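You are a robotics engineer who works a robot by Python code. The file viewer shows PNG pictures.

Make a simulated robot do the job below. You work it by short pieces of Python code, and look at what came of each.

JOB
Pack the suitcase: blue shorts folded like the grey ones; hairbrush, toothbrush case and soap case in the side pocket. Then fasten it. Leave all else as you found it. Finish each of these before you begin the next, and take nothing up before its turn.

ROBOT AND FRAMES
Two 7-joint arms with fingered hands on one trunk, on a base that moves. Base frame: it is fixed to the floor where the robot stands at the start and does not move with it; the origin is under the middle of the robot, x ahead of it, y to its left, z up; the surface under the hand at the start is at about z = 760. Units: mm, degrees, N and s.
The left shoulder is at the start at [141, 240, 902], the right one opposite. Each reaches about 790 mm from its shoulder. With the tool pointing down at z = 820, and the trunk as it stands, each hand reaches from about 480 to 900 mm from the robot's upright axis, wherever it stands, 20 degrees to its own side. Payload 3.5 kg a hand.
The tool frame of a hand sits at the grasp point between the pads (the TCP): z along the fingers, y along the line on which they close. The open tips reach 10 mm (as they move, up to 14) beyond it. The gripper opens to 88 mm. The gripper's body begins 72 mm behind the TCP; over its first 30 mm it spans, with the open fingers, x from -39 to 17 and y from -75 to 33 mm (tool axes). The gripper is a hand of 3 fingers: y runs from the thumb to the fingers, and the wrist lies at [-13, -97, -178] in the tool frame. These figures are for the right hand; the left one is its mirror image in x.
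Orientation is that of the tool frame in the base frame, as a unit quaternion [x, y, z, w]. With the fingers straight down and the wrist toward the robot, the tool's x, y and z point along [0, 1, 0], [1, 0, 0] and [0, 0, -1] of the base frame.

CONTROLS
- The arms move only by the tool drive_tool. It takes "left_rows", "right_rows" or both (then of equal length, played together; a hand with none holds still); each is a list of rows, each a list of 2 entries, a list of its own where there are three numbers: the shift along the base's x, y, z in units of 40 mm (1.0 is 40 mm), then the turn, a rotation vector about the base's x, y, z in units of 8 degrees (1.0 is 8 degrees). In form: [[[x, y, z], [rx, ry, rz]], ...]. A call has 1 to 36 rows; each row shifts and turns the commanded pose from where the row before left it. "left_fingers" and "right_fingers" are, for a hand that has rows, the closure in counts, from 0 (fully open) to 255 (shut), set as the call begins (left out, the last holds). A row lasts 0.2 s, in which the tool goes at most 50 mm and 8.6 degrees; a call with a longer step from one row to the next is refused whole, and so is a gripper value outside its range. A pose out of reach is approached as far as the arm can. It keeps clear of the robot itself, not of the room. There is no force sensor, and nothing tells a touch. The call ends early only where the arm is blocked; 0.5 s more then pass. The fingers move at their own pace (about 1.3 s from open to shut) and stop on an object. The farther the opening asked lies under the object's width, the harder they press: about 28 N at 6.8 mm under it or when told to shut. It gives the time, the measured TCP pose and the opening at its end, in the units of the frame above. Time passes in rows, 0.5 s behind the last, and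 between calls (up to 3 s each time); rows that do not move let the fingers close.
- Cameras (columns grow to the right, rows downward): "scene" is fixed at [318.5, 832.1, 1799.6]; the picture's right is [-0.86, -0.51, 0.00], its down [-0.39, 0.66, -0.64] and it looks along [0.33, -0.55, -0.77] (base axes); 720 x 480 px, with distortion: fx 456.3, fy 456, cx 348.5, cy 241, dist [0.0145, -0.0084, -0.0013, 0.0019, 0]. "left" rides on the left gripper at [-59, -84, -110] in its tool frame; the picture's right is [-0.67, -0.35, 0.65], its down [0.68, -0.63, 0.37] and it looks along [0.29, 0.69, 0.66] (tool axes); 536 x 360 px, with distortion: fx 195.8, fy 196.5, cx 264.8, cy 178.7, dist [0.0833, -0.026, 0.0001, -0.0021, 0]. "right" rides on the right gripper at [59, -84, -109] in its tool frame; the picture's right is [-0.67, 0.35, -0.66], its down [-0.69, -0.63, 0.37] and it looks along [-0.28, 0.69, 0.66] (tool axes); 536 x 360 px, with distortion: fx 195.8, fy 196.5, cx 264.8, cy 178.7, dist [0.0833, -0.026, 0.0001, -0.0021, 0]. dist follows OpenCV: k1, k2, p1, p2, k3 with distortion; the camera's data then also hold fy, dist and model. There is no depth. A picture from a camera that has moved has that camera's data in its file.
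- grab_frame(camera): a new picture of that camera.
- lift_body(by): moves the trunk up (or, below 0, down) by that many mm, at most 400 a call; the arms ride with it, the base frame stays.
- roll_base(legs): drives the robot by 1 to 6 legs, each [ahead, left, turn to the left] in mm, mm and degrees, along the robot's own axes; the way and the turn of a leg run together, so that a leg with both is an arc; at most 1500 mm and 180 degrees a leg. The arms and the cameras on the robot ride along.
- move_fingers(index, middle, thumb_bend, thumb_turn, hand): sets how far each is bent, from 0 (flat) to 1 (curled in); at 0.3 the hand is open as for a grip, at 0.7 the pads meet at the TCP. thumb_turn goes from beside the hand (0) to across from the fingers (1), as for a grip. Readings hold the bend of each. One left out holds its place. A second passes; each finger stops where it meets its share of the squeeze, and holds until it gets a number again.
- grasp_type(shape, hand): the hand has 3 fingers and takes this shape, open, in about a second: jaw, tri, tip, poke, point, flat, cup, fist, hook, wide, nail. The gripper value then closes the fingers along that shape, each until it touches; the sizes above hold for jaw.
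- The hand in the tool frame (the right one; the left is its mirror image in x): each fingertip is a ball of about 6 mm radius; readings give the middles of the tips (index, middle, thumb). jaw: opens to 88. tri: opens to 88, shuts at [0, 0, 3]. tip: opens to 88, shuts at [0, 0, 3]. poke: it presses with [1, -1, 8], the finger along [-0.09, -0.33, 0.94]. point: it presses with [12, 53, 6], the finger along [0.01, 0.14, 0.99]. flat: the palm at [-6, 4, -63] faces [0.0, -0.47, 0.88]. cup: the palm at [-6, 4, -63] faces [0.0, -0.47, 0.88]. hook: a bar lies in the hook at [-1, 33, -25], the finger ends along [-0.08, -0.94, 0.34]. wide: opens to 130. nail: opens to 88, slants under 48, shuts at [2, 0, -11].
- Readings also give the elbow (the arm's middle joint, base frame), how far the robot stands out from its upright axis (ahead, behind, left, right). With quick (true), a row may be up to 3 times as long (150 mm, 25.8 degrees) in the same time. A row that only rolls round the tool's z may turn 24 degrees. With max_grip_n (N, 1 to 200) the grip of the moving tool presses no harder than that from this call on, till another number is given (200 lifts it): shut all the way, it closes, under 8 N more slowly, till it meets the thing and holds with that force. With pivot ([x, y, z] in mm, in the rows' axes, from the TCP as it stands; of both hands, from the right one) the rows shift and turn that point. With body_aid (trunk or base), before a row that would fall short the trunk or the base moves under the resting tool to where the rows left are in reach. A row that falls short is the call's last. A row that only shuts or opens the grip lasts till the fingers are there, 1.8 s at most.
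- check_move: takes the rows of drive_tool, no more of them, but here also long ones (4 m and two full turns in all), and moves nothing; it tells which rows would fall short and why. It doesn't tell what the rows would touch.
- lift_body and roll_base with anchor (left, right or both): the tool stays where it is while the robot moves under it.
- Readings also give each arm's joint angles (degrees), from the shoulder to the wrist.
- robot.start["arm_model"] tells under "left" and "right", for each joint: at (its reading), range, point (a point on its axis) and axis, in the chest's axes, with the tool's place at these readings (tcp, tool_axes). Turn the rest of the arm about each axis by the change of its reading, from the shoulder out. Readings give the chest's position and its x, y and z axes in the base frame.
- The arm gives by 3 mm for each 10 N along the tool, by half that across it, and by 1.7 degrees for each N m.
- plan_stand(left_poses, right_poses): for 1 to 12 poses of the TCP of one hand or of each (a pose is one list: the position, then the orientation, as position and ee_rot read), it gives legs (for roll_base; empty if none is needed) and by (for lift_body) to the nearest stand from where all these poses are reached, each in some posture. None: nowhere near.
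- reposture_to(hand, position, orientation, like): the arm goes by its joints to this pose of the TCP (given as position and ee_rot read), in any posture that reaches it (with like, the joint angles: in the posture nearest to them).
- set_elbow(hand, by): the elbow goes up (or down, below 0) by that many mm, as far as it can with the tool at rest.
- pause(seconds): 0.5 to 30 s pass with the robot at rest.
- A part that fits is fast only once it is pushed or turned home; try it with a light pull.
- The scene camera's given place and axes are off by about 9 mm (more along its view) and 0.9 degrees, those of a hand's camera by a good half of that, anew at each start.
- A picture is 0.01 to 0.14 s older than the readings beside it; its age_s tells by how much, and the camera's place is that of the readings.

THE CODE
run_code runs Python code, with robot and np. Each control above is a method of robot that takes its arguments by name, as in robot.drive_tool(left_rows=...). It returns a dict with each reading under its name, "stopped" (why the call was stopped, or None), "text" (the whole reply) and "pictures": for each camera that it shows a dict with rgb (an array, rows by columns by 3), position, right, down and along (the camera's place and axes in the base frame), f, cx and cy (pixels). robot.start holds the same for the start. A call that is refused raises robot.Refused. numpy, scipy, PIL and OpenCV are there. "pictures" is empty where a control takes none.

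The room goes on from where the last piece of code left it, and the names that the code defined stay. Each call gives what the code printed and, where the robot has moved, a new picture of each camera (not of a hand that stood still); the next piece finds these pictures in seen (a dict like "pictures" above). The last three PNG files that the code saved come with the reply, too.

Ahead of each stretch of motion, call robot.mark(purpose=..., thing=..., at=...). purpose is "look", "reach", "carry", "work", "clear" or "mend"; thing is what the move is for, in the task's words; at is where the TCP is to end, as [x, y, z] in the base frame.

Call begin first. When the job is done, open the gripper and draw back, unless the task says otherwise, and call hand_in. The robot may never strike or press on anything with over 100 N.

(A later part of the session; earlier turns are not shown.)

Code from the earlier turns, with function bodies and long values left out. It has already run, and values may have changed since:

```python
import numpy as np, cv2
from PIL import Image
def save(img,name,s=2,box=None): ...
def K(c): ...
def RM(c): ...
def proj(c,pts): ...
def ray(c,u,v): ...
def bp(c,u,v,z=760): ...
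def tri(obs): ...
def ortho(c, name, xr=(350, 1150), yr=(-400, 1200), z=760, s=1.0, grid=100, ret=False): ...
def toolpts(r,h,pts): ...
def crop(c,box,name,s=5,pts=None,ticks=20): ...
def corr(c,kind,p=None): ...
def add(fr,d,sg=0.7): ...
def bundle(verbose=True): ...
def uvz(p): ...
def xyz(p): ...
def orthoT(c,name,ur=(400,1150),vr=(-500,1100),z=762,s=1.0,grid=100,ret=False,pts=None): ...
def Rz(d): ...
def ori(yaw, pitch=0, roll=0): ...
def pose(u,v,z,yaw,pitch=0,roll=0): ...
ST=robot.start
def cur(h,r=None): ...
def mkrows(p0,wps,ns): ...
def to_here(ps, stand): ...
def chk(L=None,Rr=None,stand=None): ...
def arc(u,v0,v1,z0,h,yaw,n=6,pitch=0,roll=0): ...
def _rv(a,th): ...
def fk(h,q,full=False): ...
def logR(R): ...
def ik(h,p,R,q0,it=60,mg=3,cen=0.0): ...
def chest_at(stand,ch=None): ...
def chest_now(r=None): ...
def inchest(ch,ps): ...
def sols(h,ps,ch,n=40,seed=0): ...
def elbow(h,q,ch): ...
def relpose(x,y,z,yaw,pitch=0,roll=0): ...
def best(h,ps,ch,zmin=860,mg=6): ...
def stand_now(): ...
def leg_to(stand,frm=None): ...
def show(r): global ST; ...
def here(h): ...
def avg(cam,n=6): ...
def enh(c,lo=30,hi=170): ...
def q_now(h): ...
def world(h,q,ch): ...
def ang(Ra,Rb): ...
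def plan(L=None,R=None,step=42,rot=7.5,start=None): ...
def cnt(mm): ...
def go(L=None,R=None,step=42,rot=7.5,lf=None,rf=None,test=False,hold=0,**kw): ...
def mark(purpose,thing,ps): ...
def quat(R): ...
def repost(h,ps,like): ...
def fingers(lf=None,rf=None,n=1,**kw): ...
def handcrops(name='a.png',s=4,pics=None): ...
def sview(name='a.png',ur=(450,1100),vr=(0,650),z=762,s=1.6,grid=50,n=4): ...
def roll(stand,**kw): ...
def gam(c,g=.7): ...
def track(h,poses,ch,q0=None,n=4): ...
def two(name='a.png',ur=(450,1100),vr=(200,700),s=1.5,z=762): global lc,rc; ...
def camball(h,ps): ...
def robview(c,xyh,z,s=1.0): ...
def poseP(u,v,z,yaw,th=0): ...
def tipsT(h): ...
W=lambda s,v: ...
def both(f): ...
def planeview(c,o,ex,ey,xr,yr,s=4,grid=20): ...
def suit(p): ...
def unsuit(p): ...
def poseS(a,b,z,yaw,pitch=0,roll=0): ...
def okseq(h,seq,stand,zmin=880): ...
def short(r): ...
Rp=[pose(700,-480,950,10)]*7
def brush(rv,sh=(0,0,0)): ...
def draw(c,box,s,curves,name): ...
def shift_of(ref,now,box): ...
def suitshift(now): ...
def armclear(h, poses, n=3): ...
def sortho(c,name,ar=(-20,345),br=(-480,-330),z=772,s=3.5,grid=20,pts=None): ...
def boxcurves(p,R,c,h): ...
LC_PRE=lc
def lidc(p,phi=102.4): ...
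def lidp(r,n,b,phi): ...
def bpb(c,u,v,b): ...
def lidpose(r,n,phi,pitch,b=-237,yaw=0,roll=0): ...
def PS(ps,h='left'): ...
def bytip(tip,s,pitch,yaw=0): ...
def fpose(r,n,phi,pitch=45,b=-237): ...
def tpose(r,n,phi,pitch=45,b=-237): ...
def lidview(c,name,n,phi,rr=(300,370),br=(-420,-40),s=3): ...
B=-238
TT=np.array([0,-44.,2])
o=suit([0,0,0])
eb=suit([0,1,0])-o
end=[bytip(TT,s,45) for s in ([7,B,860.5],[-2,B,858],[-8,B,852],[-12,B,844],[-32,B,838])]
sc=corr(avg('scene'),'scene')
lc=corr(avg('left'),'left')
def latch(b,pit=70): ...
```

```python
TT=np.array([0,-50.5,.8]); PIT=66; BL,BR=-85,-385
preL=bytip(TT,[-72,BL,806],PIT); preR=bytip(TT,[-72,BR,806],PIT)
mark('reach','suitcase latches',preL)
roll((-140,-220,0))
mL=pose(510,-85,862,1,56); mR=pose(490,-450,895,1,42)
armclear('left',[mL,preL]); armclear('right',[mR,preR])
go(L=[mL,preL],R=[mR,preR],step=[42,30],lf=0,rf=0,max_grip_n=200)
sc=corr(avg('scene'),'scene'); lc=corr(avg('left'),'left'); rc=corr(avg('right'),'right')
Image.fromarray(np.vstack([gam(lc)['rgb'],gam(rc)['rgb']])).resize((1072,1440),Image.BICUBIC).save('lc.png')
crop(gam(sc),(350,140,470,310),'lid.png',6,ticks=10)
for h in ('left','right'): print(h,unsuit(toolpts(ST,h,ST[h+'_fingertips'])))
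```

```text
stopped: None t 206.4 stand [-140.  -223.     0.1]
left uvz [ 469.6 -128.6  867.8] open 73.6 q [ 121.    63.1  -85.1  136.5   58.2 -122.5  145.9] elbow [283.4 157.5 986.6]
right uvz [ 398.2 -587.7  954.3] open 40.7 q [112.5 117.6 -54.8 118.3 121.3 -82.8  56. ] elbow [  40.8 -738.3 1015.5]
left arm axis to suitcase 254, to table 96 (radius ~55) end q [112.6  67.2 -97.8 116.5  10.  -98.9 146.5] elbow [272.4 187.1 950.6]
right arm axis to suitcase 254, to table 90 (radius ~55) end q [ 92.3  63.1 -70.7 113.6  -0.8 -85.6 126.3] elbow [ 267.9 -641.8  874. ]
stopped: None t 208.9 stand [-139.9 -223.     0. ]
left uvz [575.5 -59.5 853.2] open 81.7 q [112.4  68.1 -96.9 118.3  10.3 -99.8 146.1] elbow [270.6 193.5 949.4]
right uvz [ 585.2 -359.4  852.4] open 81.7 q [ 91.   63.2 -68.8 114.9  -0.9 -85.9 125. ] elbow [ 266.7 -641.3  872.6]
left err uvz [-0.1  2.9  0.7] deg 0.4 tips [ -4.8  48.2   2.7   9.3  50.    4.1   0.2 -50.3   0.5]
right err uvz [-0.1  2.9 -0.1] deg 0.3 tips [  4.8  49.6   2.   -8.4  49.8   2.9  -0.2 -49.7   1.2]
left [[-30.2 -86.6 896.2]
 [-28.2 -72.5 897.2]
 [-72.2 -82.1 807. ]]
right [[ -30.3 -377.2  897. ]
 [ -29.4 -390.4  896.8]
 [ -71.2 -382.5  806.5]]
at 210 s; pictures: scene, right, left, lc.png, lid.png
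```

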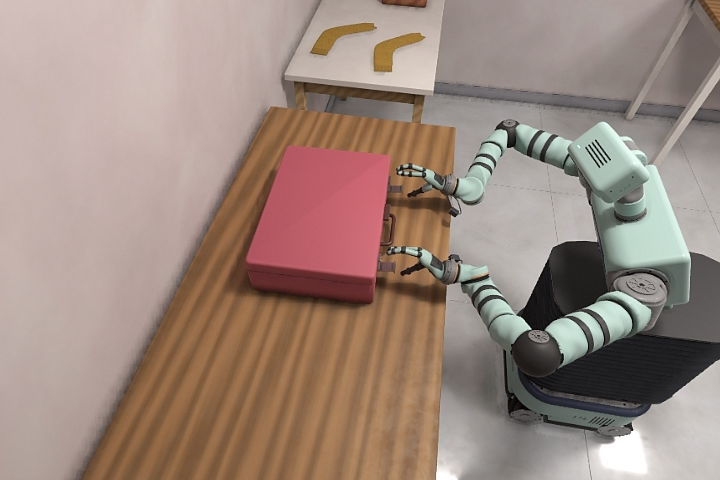

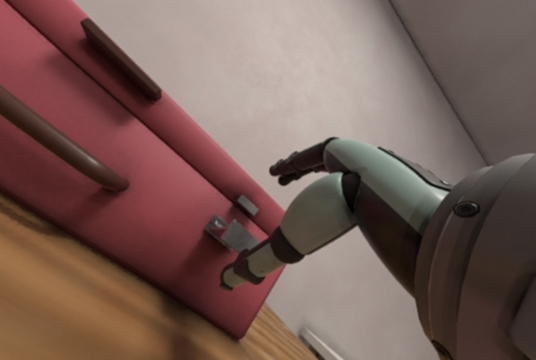

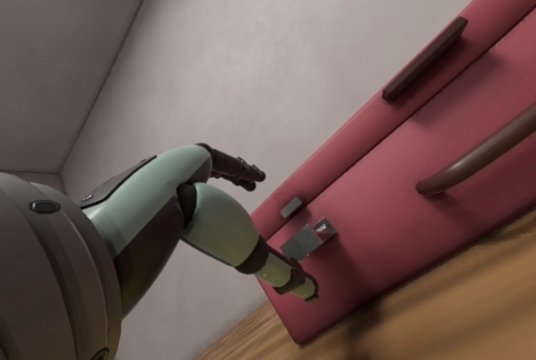

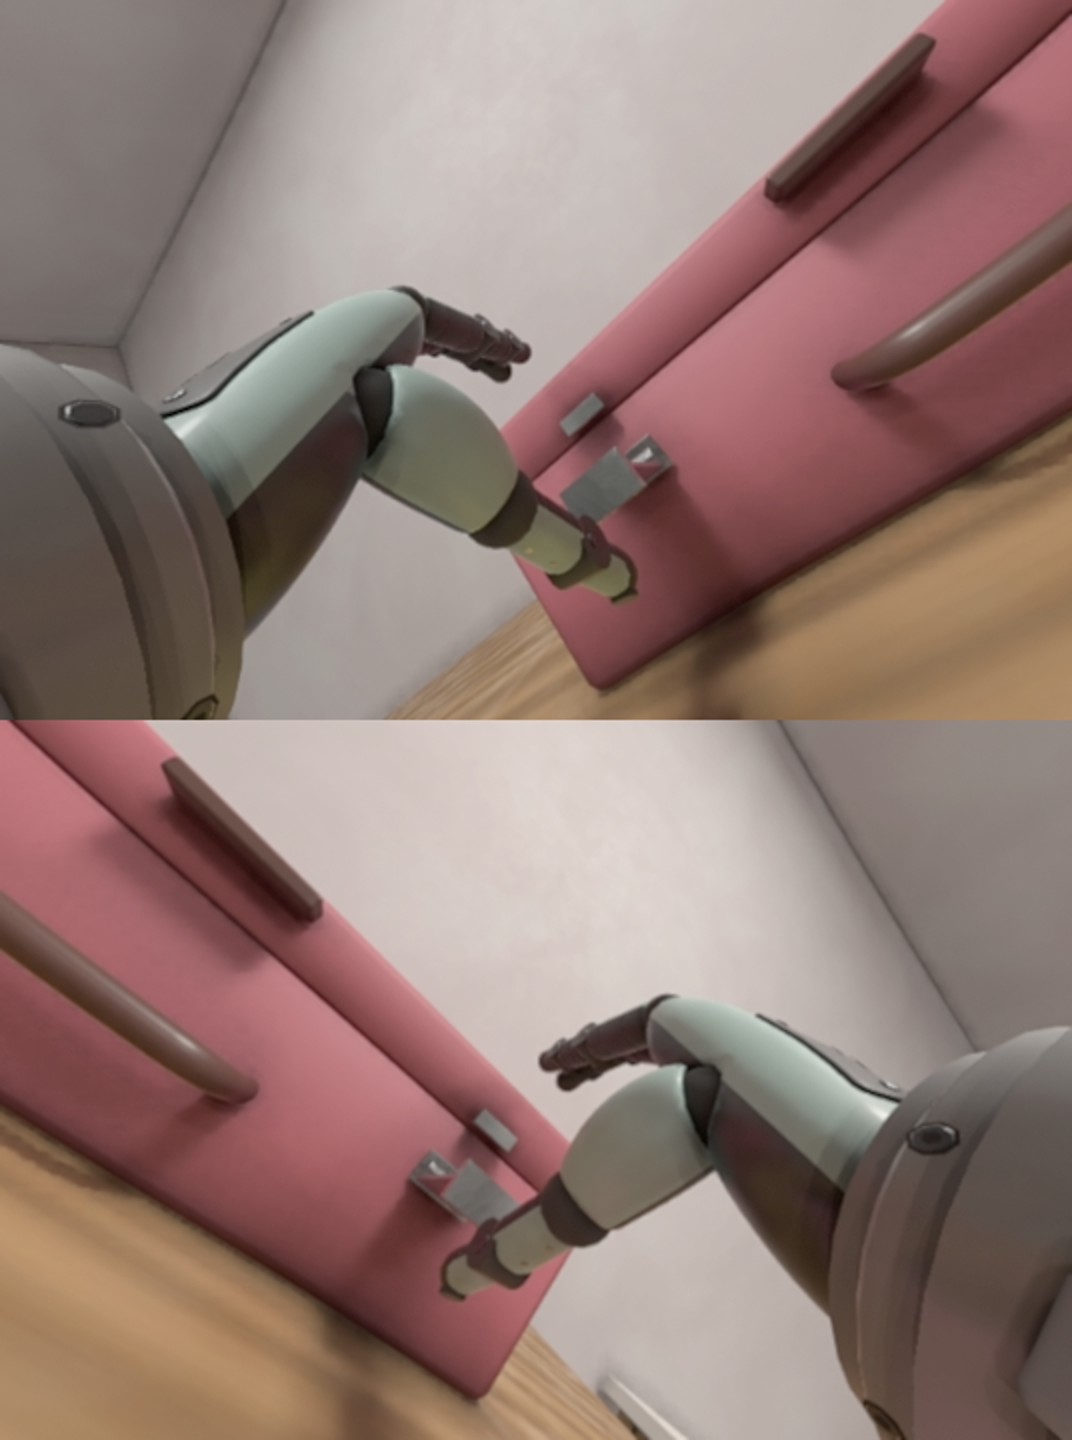

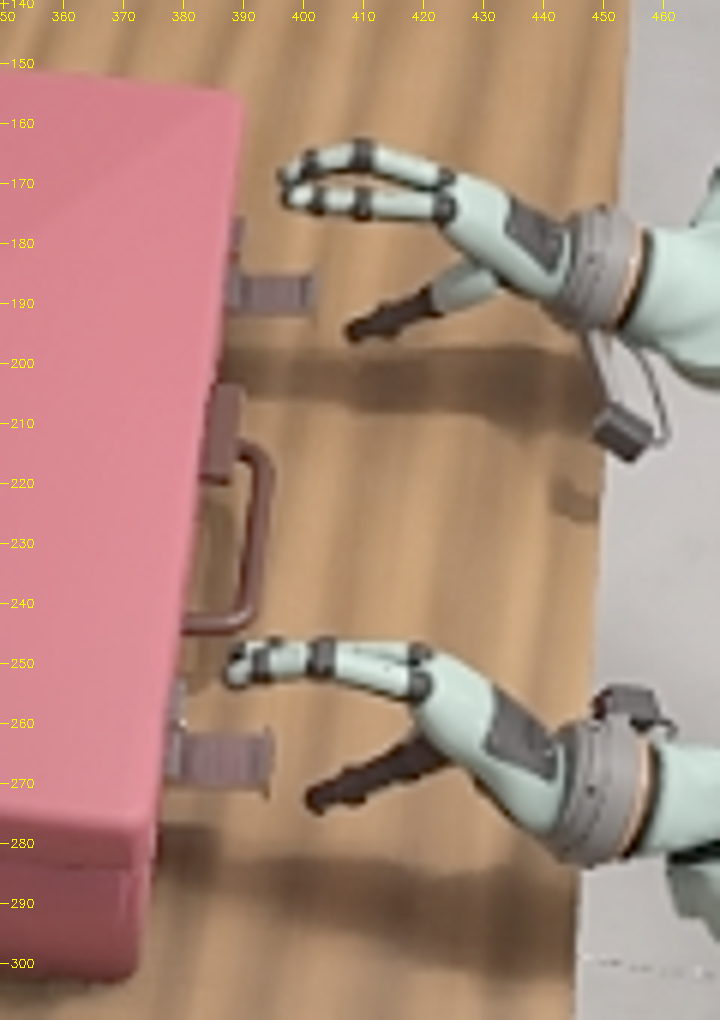

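```python
def front(c,a,br,zr=(790,900),s=5):
    o=suit([a,0,0]); eb=suit([a,1,0])-o
    return planeview(gam(c),o,-eb,np.array([0,0,-1.]),(-br[1],-br[0]),(-zr[1],-zr[0]),s=s,grid=10)
im=np.vstack([np.hstack([front(lc,-49.5,(-140,-30)),front(rc,-49.5,(-440,-330))]),np.hstack([front(lc,-9,(-140,-30)),front(rc,-9,(-440,-330))])])
Image.fromarray(im).save('front.png')
for nm,ob in dict(tabL=[(lc,383,91),(rc,82,21.5)],tabR=[(lc,463,16.5),(rc,156,93.5)]).items():
    p,e=tri(ob); print(nm,unsuit(p),e)
print(unsuit(lc['position']),unsuit(rc['position']))
```

```text
tabL [ -17.7 -206.5  874.2] [2.8, 2.8]
tabR [ -19.1 -265.7  873.3] [2.7, 2.7]
[-193.5 -144.3  825.3] [-192.4 -323.   814.8]
at 210 s; pictures: front.png
```

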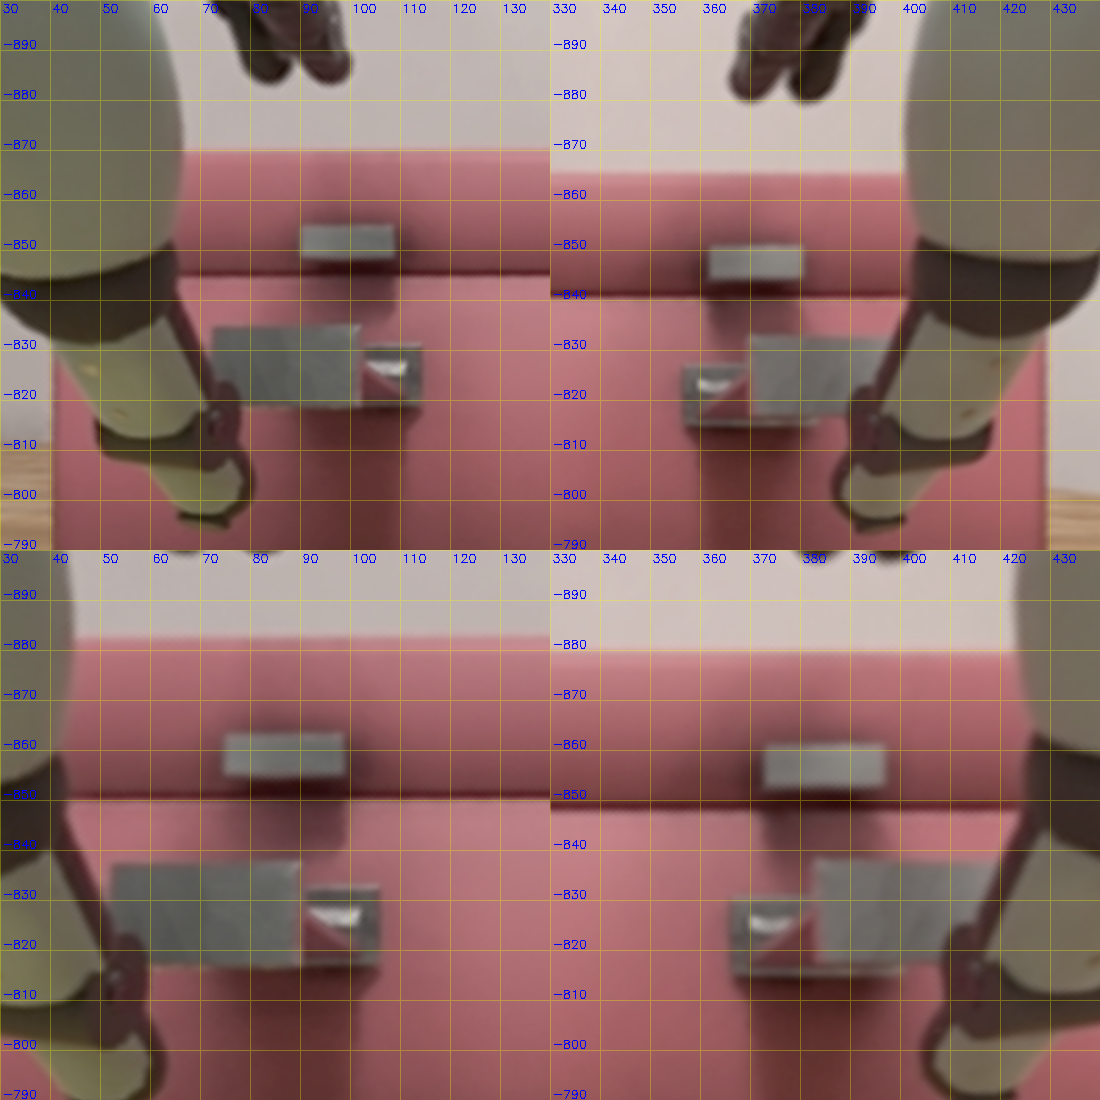

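```python
BL,BR=-89,-387.5
path=[(-47,807),(-45,829),(-35,846),(-22,854)]
Ls=[bytip(TT,[a,BL,z],PIT) for a,z in path]; Rs=[bytip(TT,[a,BR,z-1],PIT) for a,z in path]
mark('work','suitcase latches',Ls[-1])
go(L=Ls,R=Rs,step=[13,11,10,6])
def look():
    global sc,lc,rc
    sc=corr(avg('scene'),'scene'); lc=corr(avg('left'),'left'); rc=corr(avg('right'),'right')
    a=np.array(Image.fromarray(gam(lc)['rgb']).crop((220,190,380,330)).resize((640,560),Image.BICUBIC)); b=np.array(Image.fromarray(gam(rc)['rgb']).crop((156,190,316,330)).resize((640,560),Image.BICUBIC))
    Image.fromarray(np.hstack([a,b])).save('lc.png')
    crop(gam(sc),(350,150,440,300),'lid.png',7,ticks=10)
    for h in ('left','right'): print(h,unsuit(toolpts(ST,h,ST[h+'_fingertips']))[2],ST[h+'_bend'])
look()
```

```text
stopped: None t 212.5 stand [-139.9 -223.     0.1]
left uvz [624.7 -62.6 899.6] open 85.4 q [120.7  66.3 -98.1 107.9  12.1 -87.2 141.1] elbow [276.3 176.3 979.6]
right uvz [ 634.3 -361.9  900.6] open 82.8 q [ 99.1  62.2 -68.3 104.7   2.4 -75.5 120. ] elbow [ 280.  -626.5  899.2]
left err uvz [-1.   2.2 -0.9] deg 0.5 tips [ -4.8  48.2   2.7   9.3  50.    4.1   0.2 -50.3   0.5]
right err uvz [-1.   1.3  1.1] deg 0.3 tips [  4.8  49.6   2.   -8.4  49.8   2.9  -0.2 -49.7   1.2]
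left [-23.  -86.7 853.4] [0.31, 0.3, 0.32, 0.97]
right [ -22.3 -386.5  854.7] [0.3, 0.3, 0.34, 0.97]
at 213 s; pictures: scene, right, left, lc.png, lid.png
```

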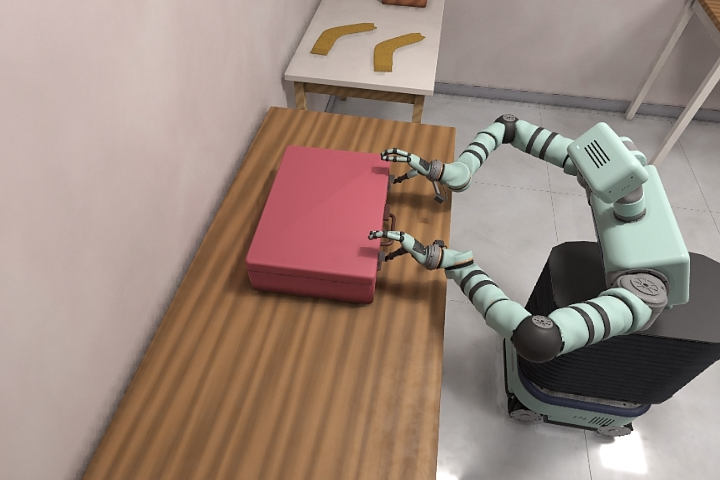

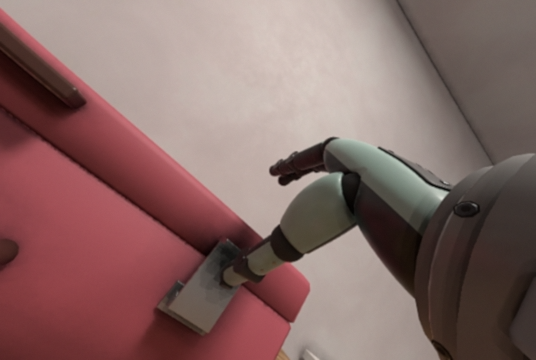

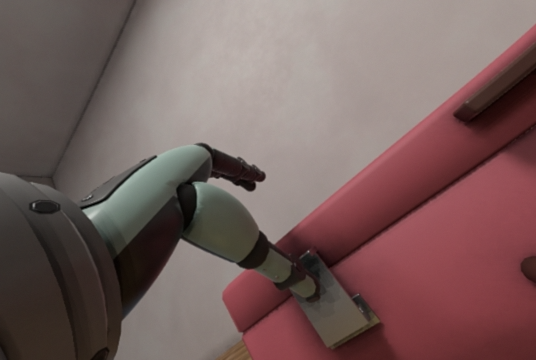

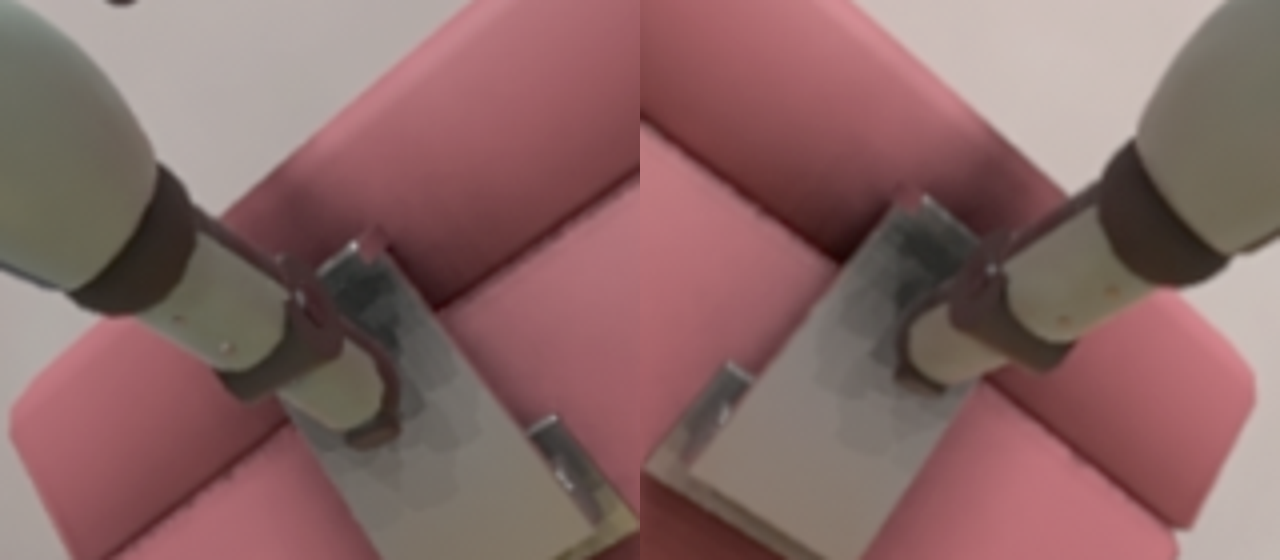

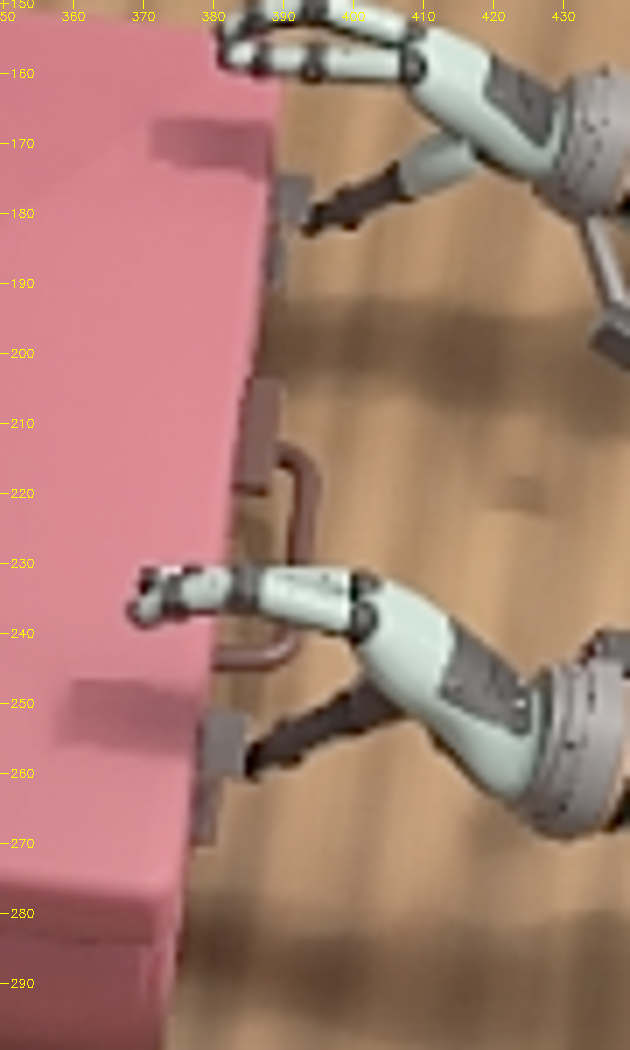

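```python
LC_A,RC_A,SC_A=lc,rc,sc
def side(c,b,ar=(-40,15),zr=(810,890),s=10):
    o=suit([0,b,0]); ea=suit([1,b,0])-o
    return planeview(gam(c),o,ea,np.array([0,0,-1.]),ar,(-zr[1],-zr[0]),s=s,grid=5)
A=np.hstack([side(lc,-102),side(rc,-370)]); Image.fromarray(A).save('sideA.png')
Lp=bytip(TT,[-15.5,BL,854],PIT); Rp=bytip(TT,[-15.5,BR,853],PIT)
mark('work','suitcase latches',Lp)
go(L=[Lp],R=[Rp],step=2.5,hold=1)
look()
Image.fromarray(np.hstack([side(lc,-102),side(rc,-370)])).save('sideB.png')
Image.fromarray(A).save('sideA.png')
```

```text
Traceback (most recent call last):
  File "code120", line 6, in <module>
    Lp=bytip(TT,[-15.5,BL,854],PIT); Rp=bytip(TT,[-15.5,BR,853],PIT)
  File "code106", line 3, in bytip
    R=ori(yaw+SA,pitch,0); return (suit(s)-R@tip,R)
                                   ~~~~^^^
  File "code66", line 9, in suit
    def suit(p): return xyz(np.asarray(p,float)@Rz(SA).T+SO)
                        ~~~^^^^^^^^^^^^^^^^^^^^^^^^^^^^^^^^^
  File "code7", line 3, in xyz
    p=np.asarray(p,float); return np.stack([p[...,0]*np.cos(A)-p[...,1]*np.sin(A),p[...,0]*np.sin(A)+p[...,1]*np.cos(A),p[...,2]],-1)
                                  ~~~~~~~~^^^^^^^^^^^^^^^^^^^^^^^^^^^^^^^^^^^^^^^^^^^^^^^^^^^^^^^^^^^^^^^^^^^^^^^^^^^^^^^^^^^^^^^^^^^
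ValueError: all input arrays must have the same shape
at 213 s; pictures: sideA.png
```

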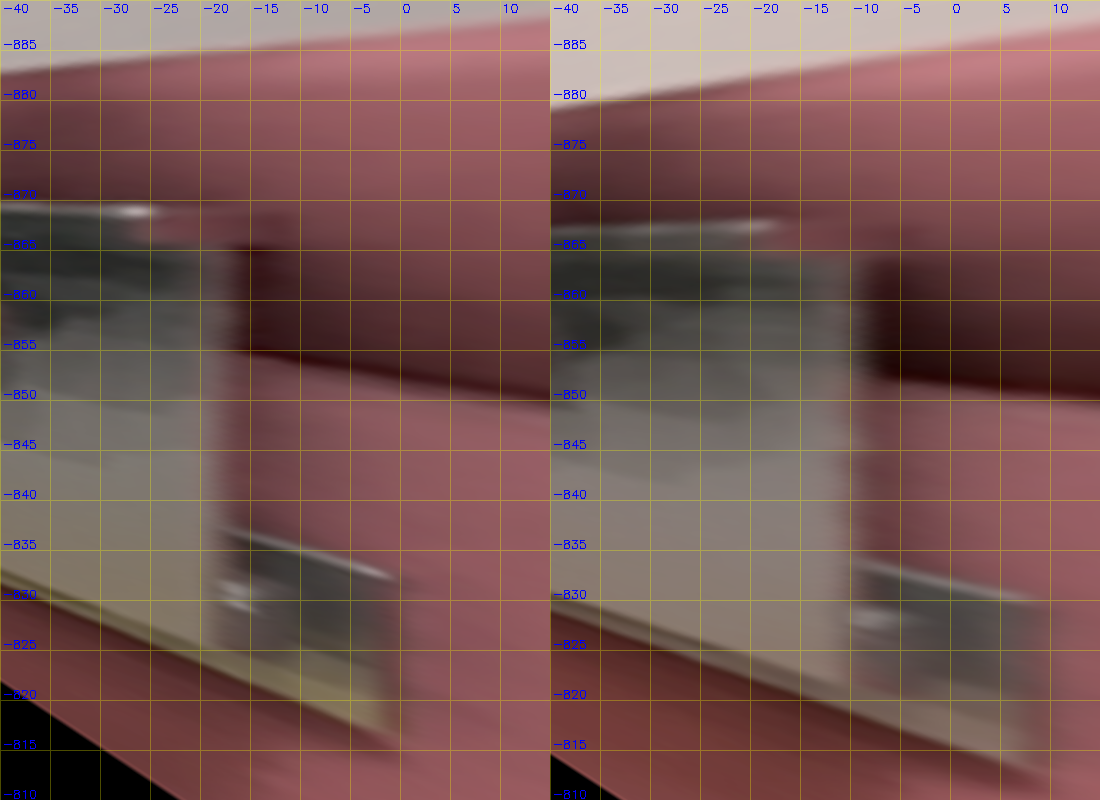

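```python
imA=A; A=np.radians(20)
print(uvz(cur('left')[0]),unsuit(toolpts(ST,'left',ST['left_fingertips']))[2])
assert np.abs(uvz(cur('left')[0])-[624.7,-62.6,899.6]).max()<.3
Lp=bytip(TT,[-15.5,BL,854],PIT); Rp=bytip(TT,[-15,BR,853],PIT)
mark('work','suitcase latches',Lp)
go(L=[Lp],R=[Rp],step=2.5,hold=1)
look()
Image.fromarray(np.hstack([side(lc,-102),side(rc,-370)])).save('sideB.png')
```

```text
[624.7 -62.6 899.6] [-23.  -86.7 853.4]
stopped: None t 213.8 stand [-139.9 -223.     0.1]
left uvz [630.2 -64.3 901.8] open 86.7 q [120.8  65.6 -98.1 106.2  11.8 -85.7 140.7] elbow [280.9 172.4 981. ]
right uvz [ 639.6 -361.9  899.9] open 87.5 q [100.3  61.8 -69.8 102.9   2.6 -74.5 120.5] elbow [ 283.2 -623.3  902.5]
left err uvz [-2.   0.3  1.3] deg 0.4 tips [ -4.8  48.2   2.7   9.3  50.    4.1   0.4 -52.1   0.8]
right err uvz [-2.7  1.1  0.4] deg 0.4 tips [  4.8  49.6   2.   -8.4  49.8   2.9  -0.4 -52.4   1.3]
left [-18.1 -88.5 853.9] [0.31, 0.3, 0.33, 0.97]
right [ -18.3 -386.9  851.6] [0.3, 0.3, 0.28, 0.97]
at 214 s; pictures: scene, right, left, lc.png, lid.png, sideB.png
```

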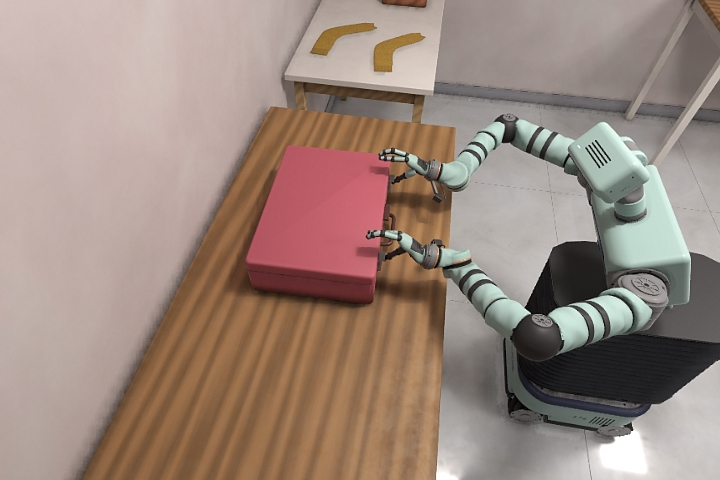

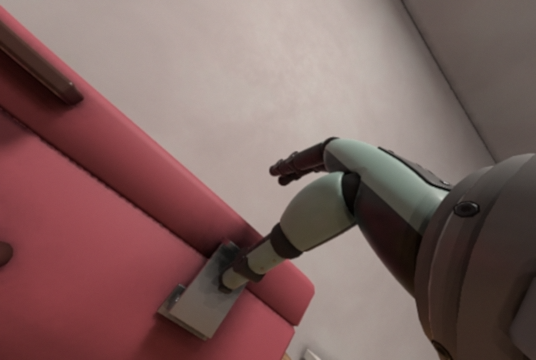

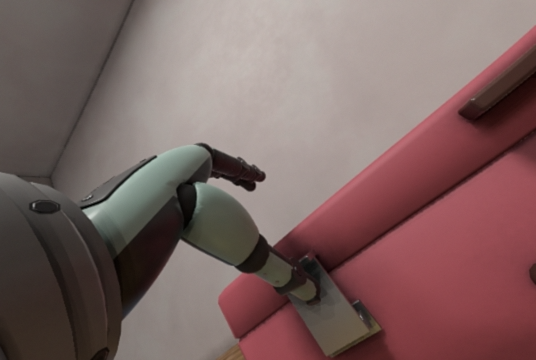

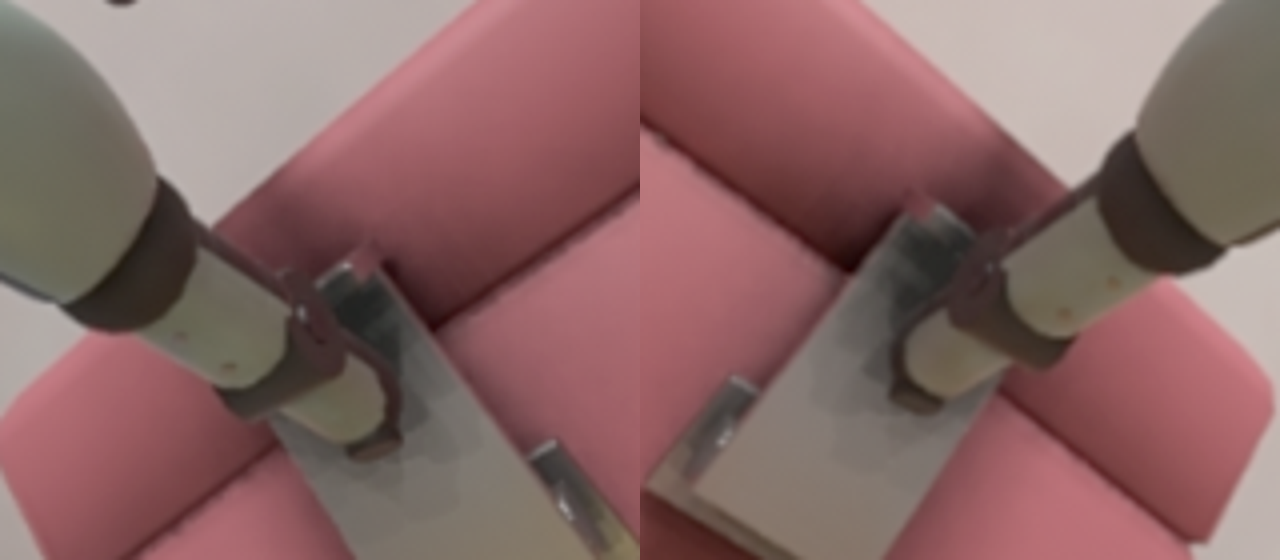

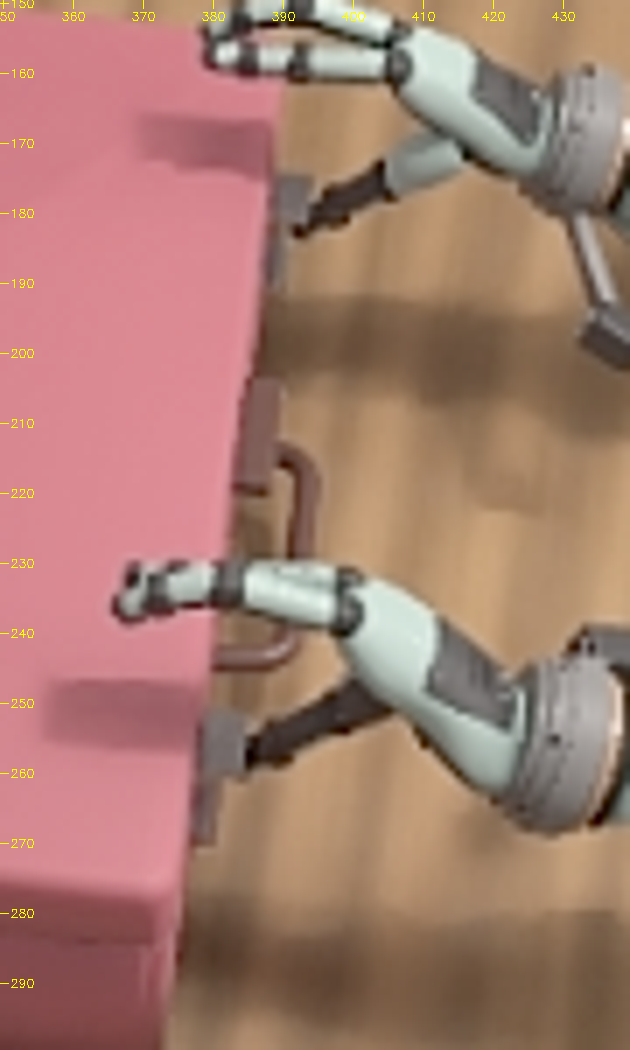

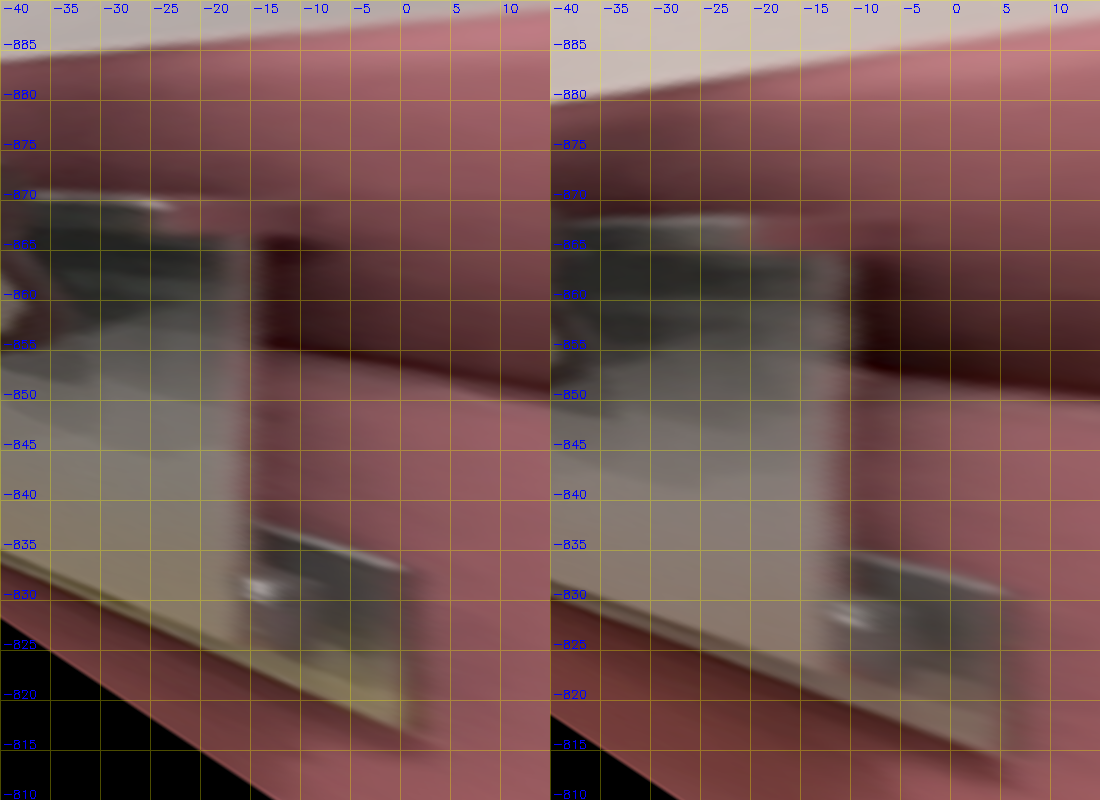

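```python
L1=bytip(TT,[-48,BL-4,850],PIT); L2=bytip(TT,[-44,-220,852],PIT); L3=bytip(TT,[-15,-238,856],PIT)
R1=bytip(TT,[-50,BR-4,850],PIT); R2=bytip(TT,[-105,-500,880],56); R3=bytip(TT,[-120,-520,890],52)
armclear('left',[L1,L2,L3]); armclear('right',[R1,R2,R3])
mark('reach','suitcase lid',L3)
go(L=[L1,L2,L3],R=[R1,R2,R3],step=[17,40,13])
look(); LC_B=lc; SC_B=sc
Image.fromarray(front(lc,-1,(-440,-190),(800,900),s=5)).save('f0.png')
```

```text
left arm axis to suitcase 200, to table 122 (radius ~55) end q [121.9  39.9 -93.4  89.2  21.7 -95.6 138. ] elbow [329.2  49.1 960.2]
right arm axis to suitcase 211, to table 121 (radius ~55) end q [101.3  96.  -67.1 123.1  25.6 -58.8 109.6] elbow [ 155.4 -725.8  975.8]
stopped: None t 216.3 stand [-139.9 -223.     0.1]
left uvz [ 636.5 -213.5  903.6] open 85.2 q [121.4  40.4 -92.2  90.6  21.6 -96.6 137.7] elbow [327.9  53.4 960.6]
right uvz [ 551.3 -496.6  931.1] open 83.2 q [100.8  96.5 -66.  124.3  26.4 -59.5 109.7] elbow [ 150.  -725.   980.5]
left err uvz [-1.   0.1  1.1] deg 0.3 tips [ -4.8  48.2   2.7   9.3  50.    4.1   0.8 -49.4   1.1]
right err uvz [-1.   1.8  0.8] deg 0.2 tips [  4.8  49.6   2.   -8.4  49.8   2.9   0.1 -49.7   0.9]
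left [ -15.3 -237.3  858. ] [0.31, 0.3, 0.32, 0.97]
right [-120.4 -517.9  891.4] [0.3, 0.3, 0.33, 0.97]
at 216 s; pictures: scene, right, left, lc.png, lid.png, f0.png
```

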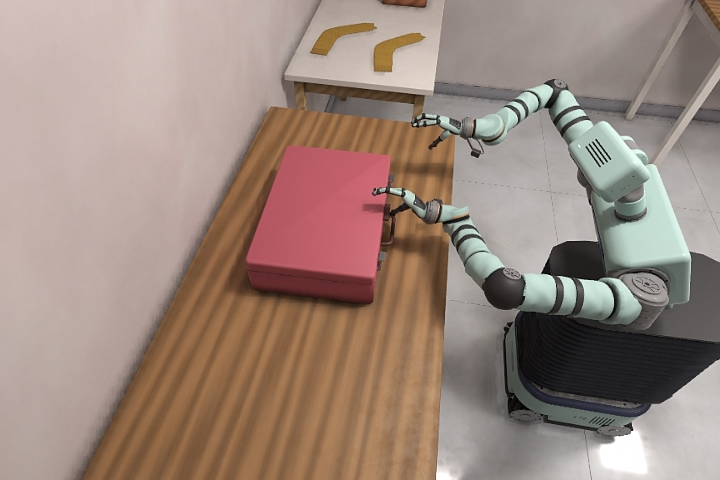

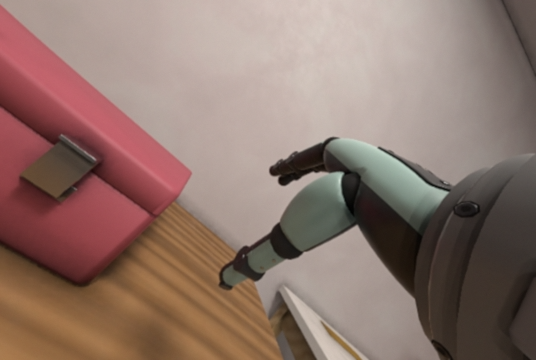

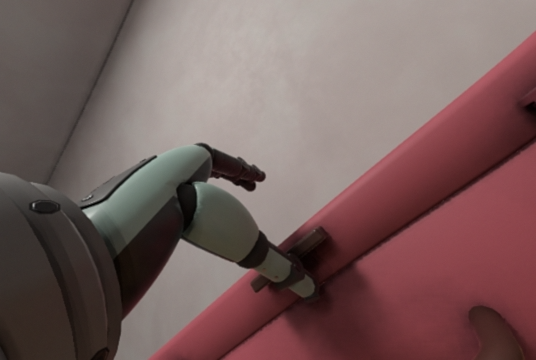

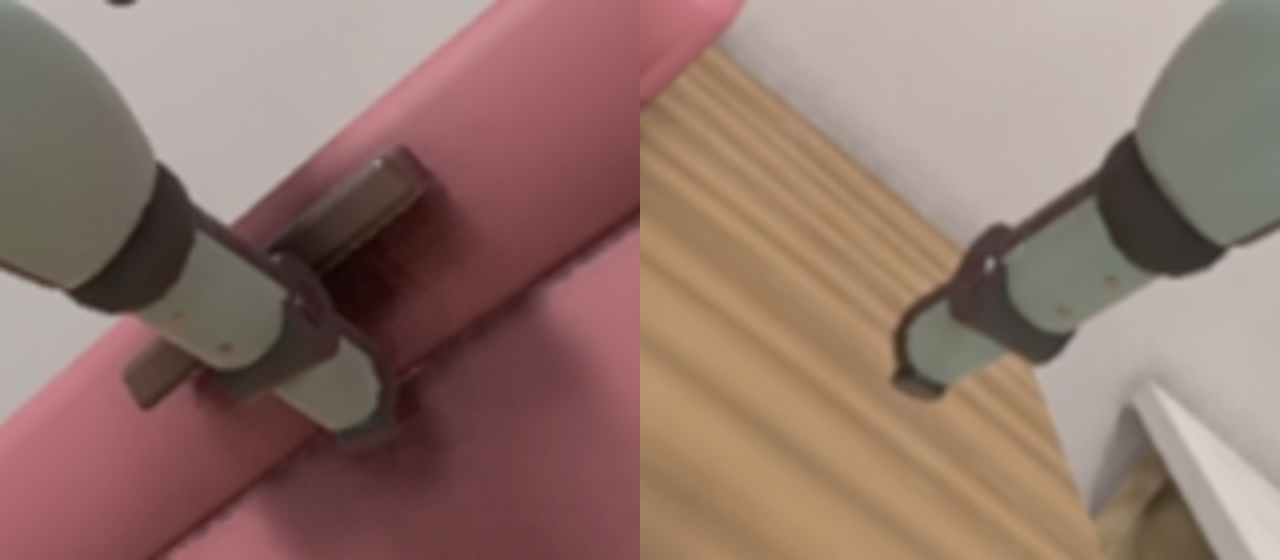

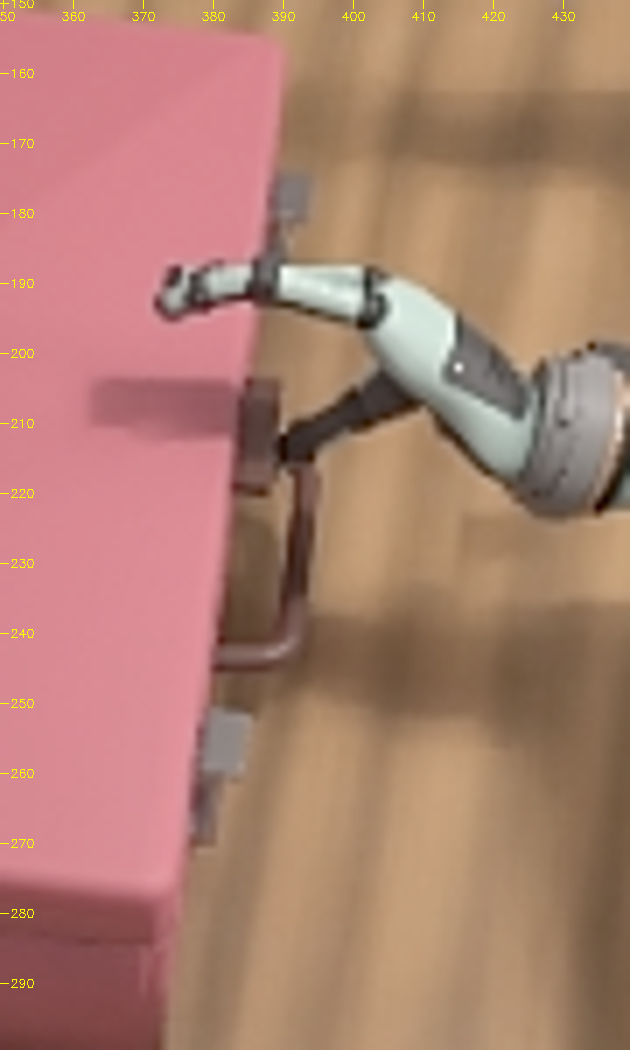

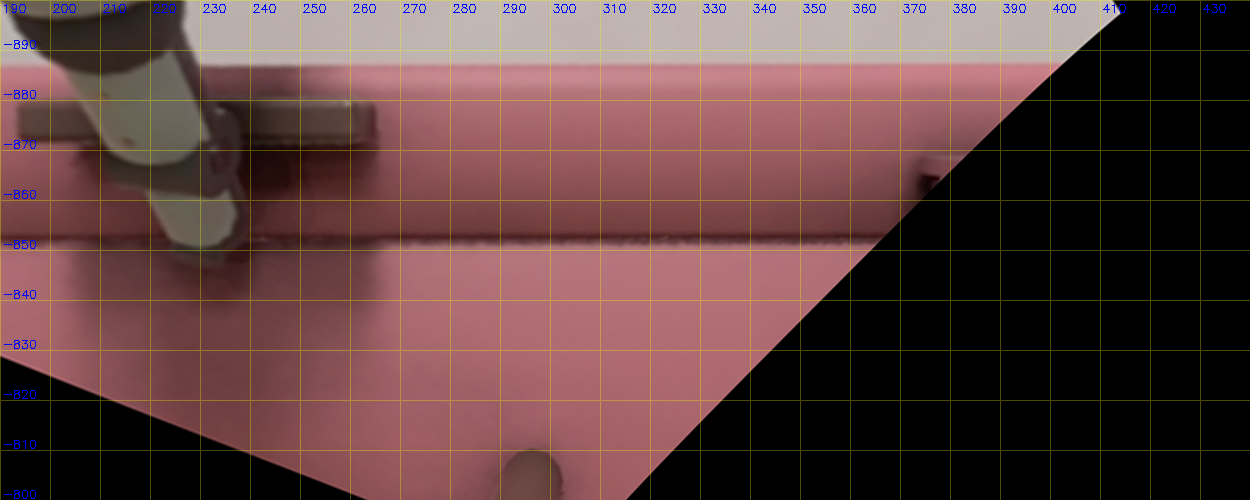

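```python
RC_B=rc
L4=bytip(TT,[-14,-238,865],PIT)
mark('work','suitcase lid',L4)
go(L=[L4],step=3.2)
look()
Image.fromarray(np.vstack([front(LC_B,-1,(-440,-190),(830,895),s=5),front(lc,-1,(-440,-190),(830,895),s=5)])).save('f0.png')
a=np.array(Image.fromarray(gam(RC_B)['rgb']).crop((0,110,200,290)).resize((640,576),Image.BICUBIC)); b=np.array(Image.fromarray(gam(rc)['rgb']).crop((0,110,200,290)).resize((640,576),Image.BICUBIC))
Image.fromarray(np.hstack([a,b])).save('f1.png')
```

```text
stopped: None t 217.4 stand [-139.9 -223.     0.1]
left uvz [ 639.6 -213.7  912.2] open 86.9 q [122.   40.8 -91.6  90.7  22.  -96.1 136.7] elbow [327.7  54.5 963. ]
right uvz [ 551.5 -497.1  931.1] open 83.2 q [100.8  96.6 -65.9 124.3  26.4 -59.5 109.7] elbow [ 150.  -725.   980.5]
left err uvz [ 1.1 -0.2  0.7] deg 0.3 tips [ -4.8  48.2   2.7   9.3  50.    4.1  -0.1 -52.6  -0.8]
left [ -15.2 -238.6  864.5] [0.31, 0.3, 0.27, 0.97]
right [-120.1 -518.4  891.4] [0.3, 0.3, 0.33, 0.97]
at 217 s; pictures: scene, left, lid.png, f0.png, f1.png
```

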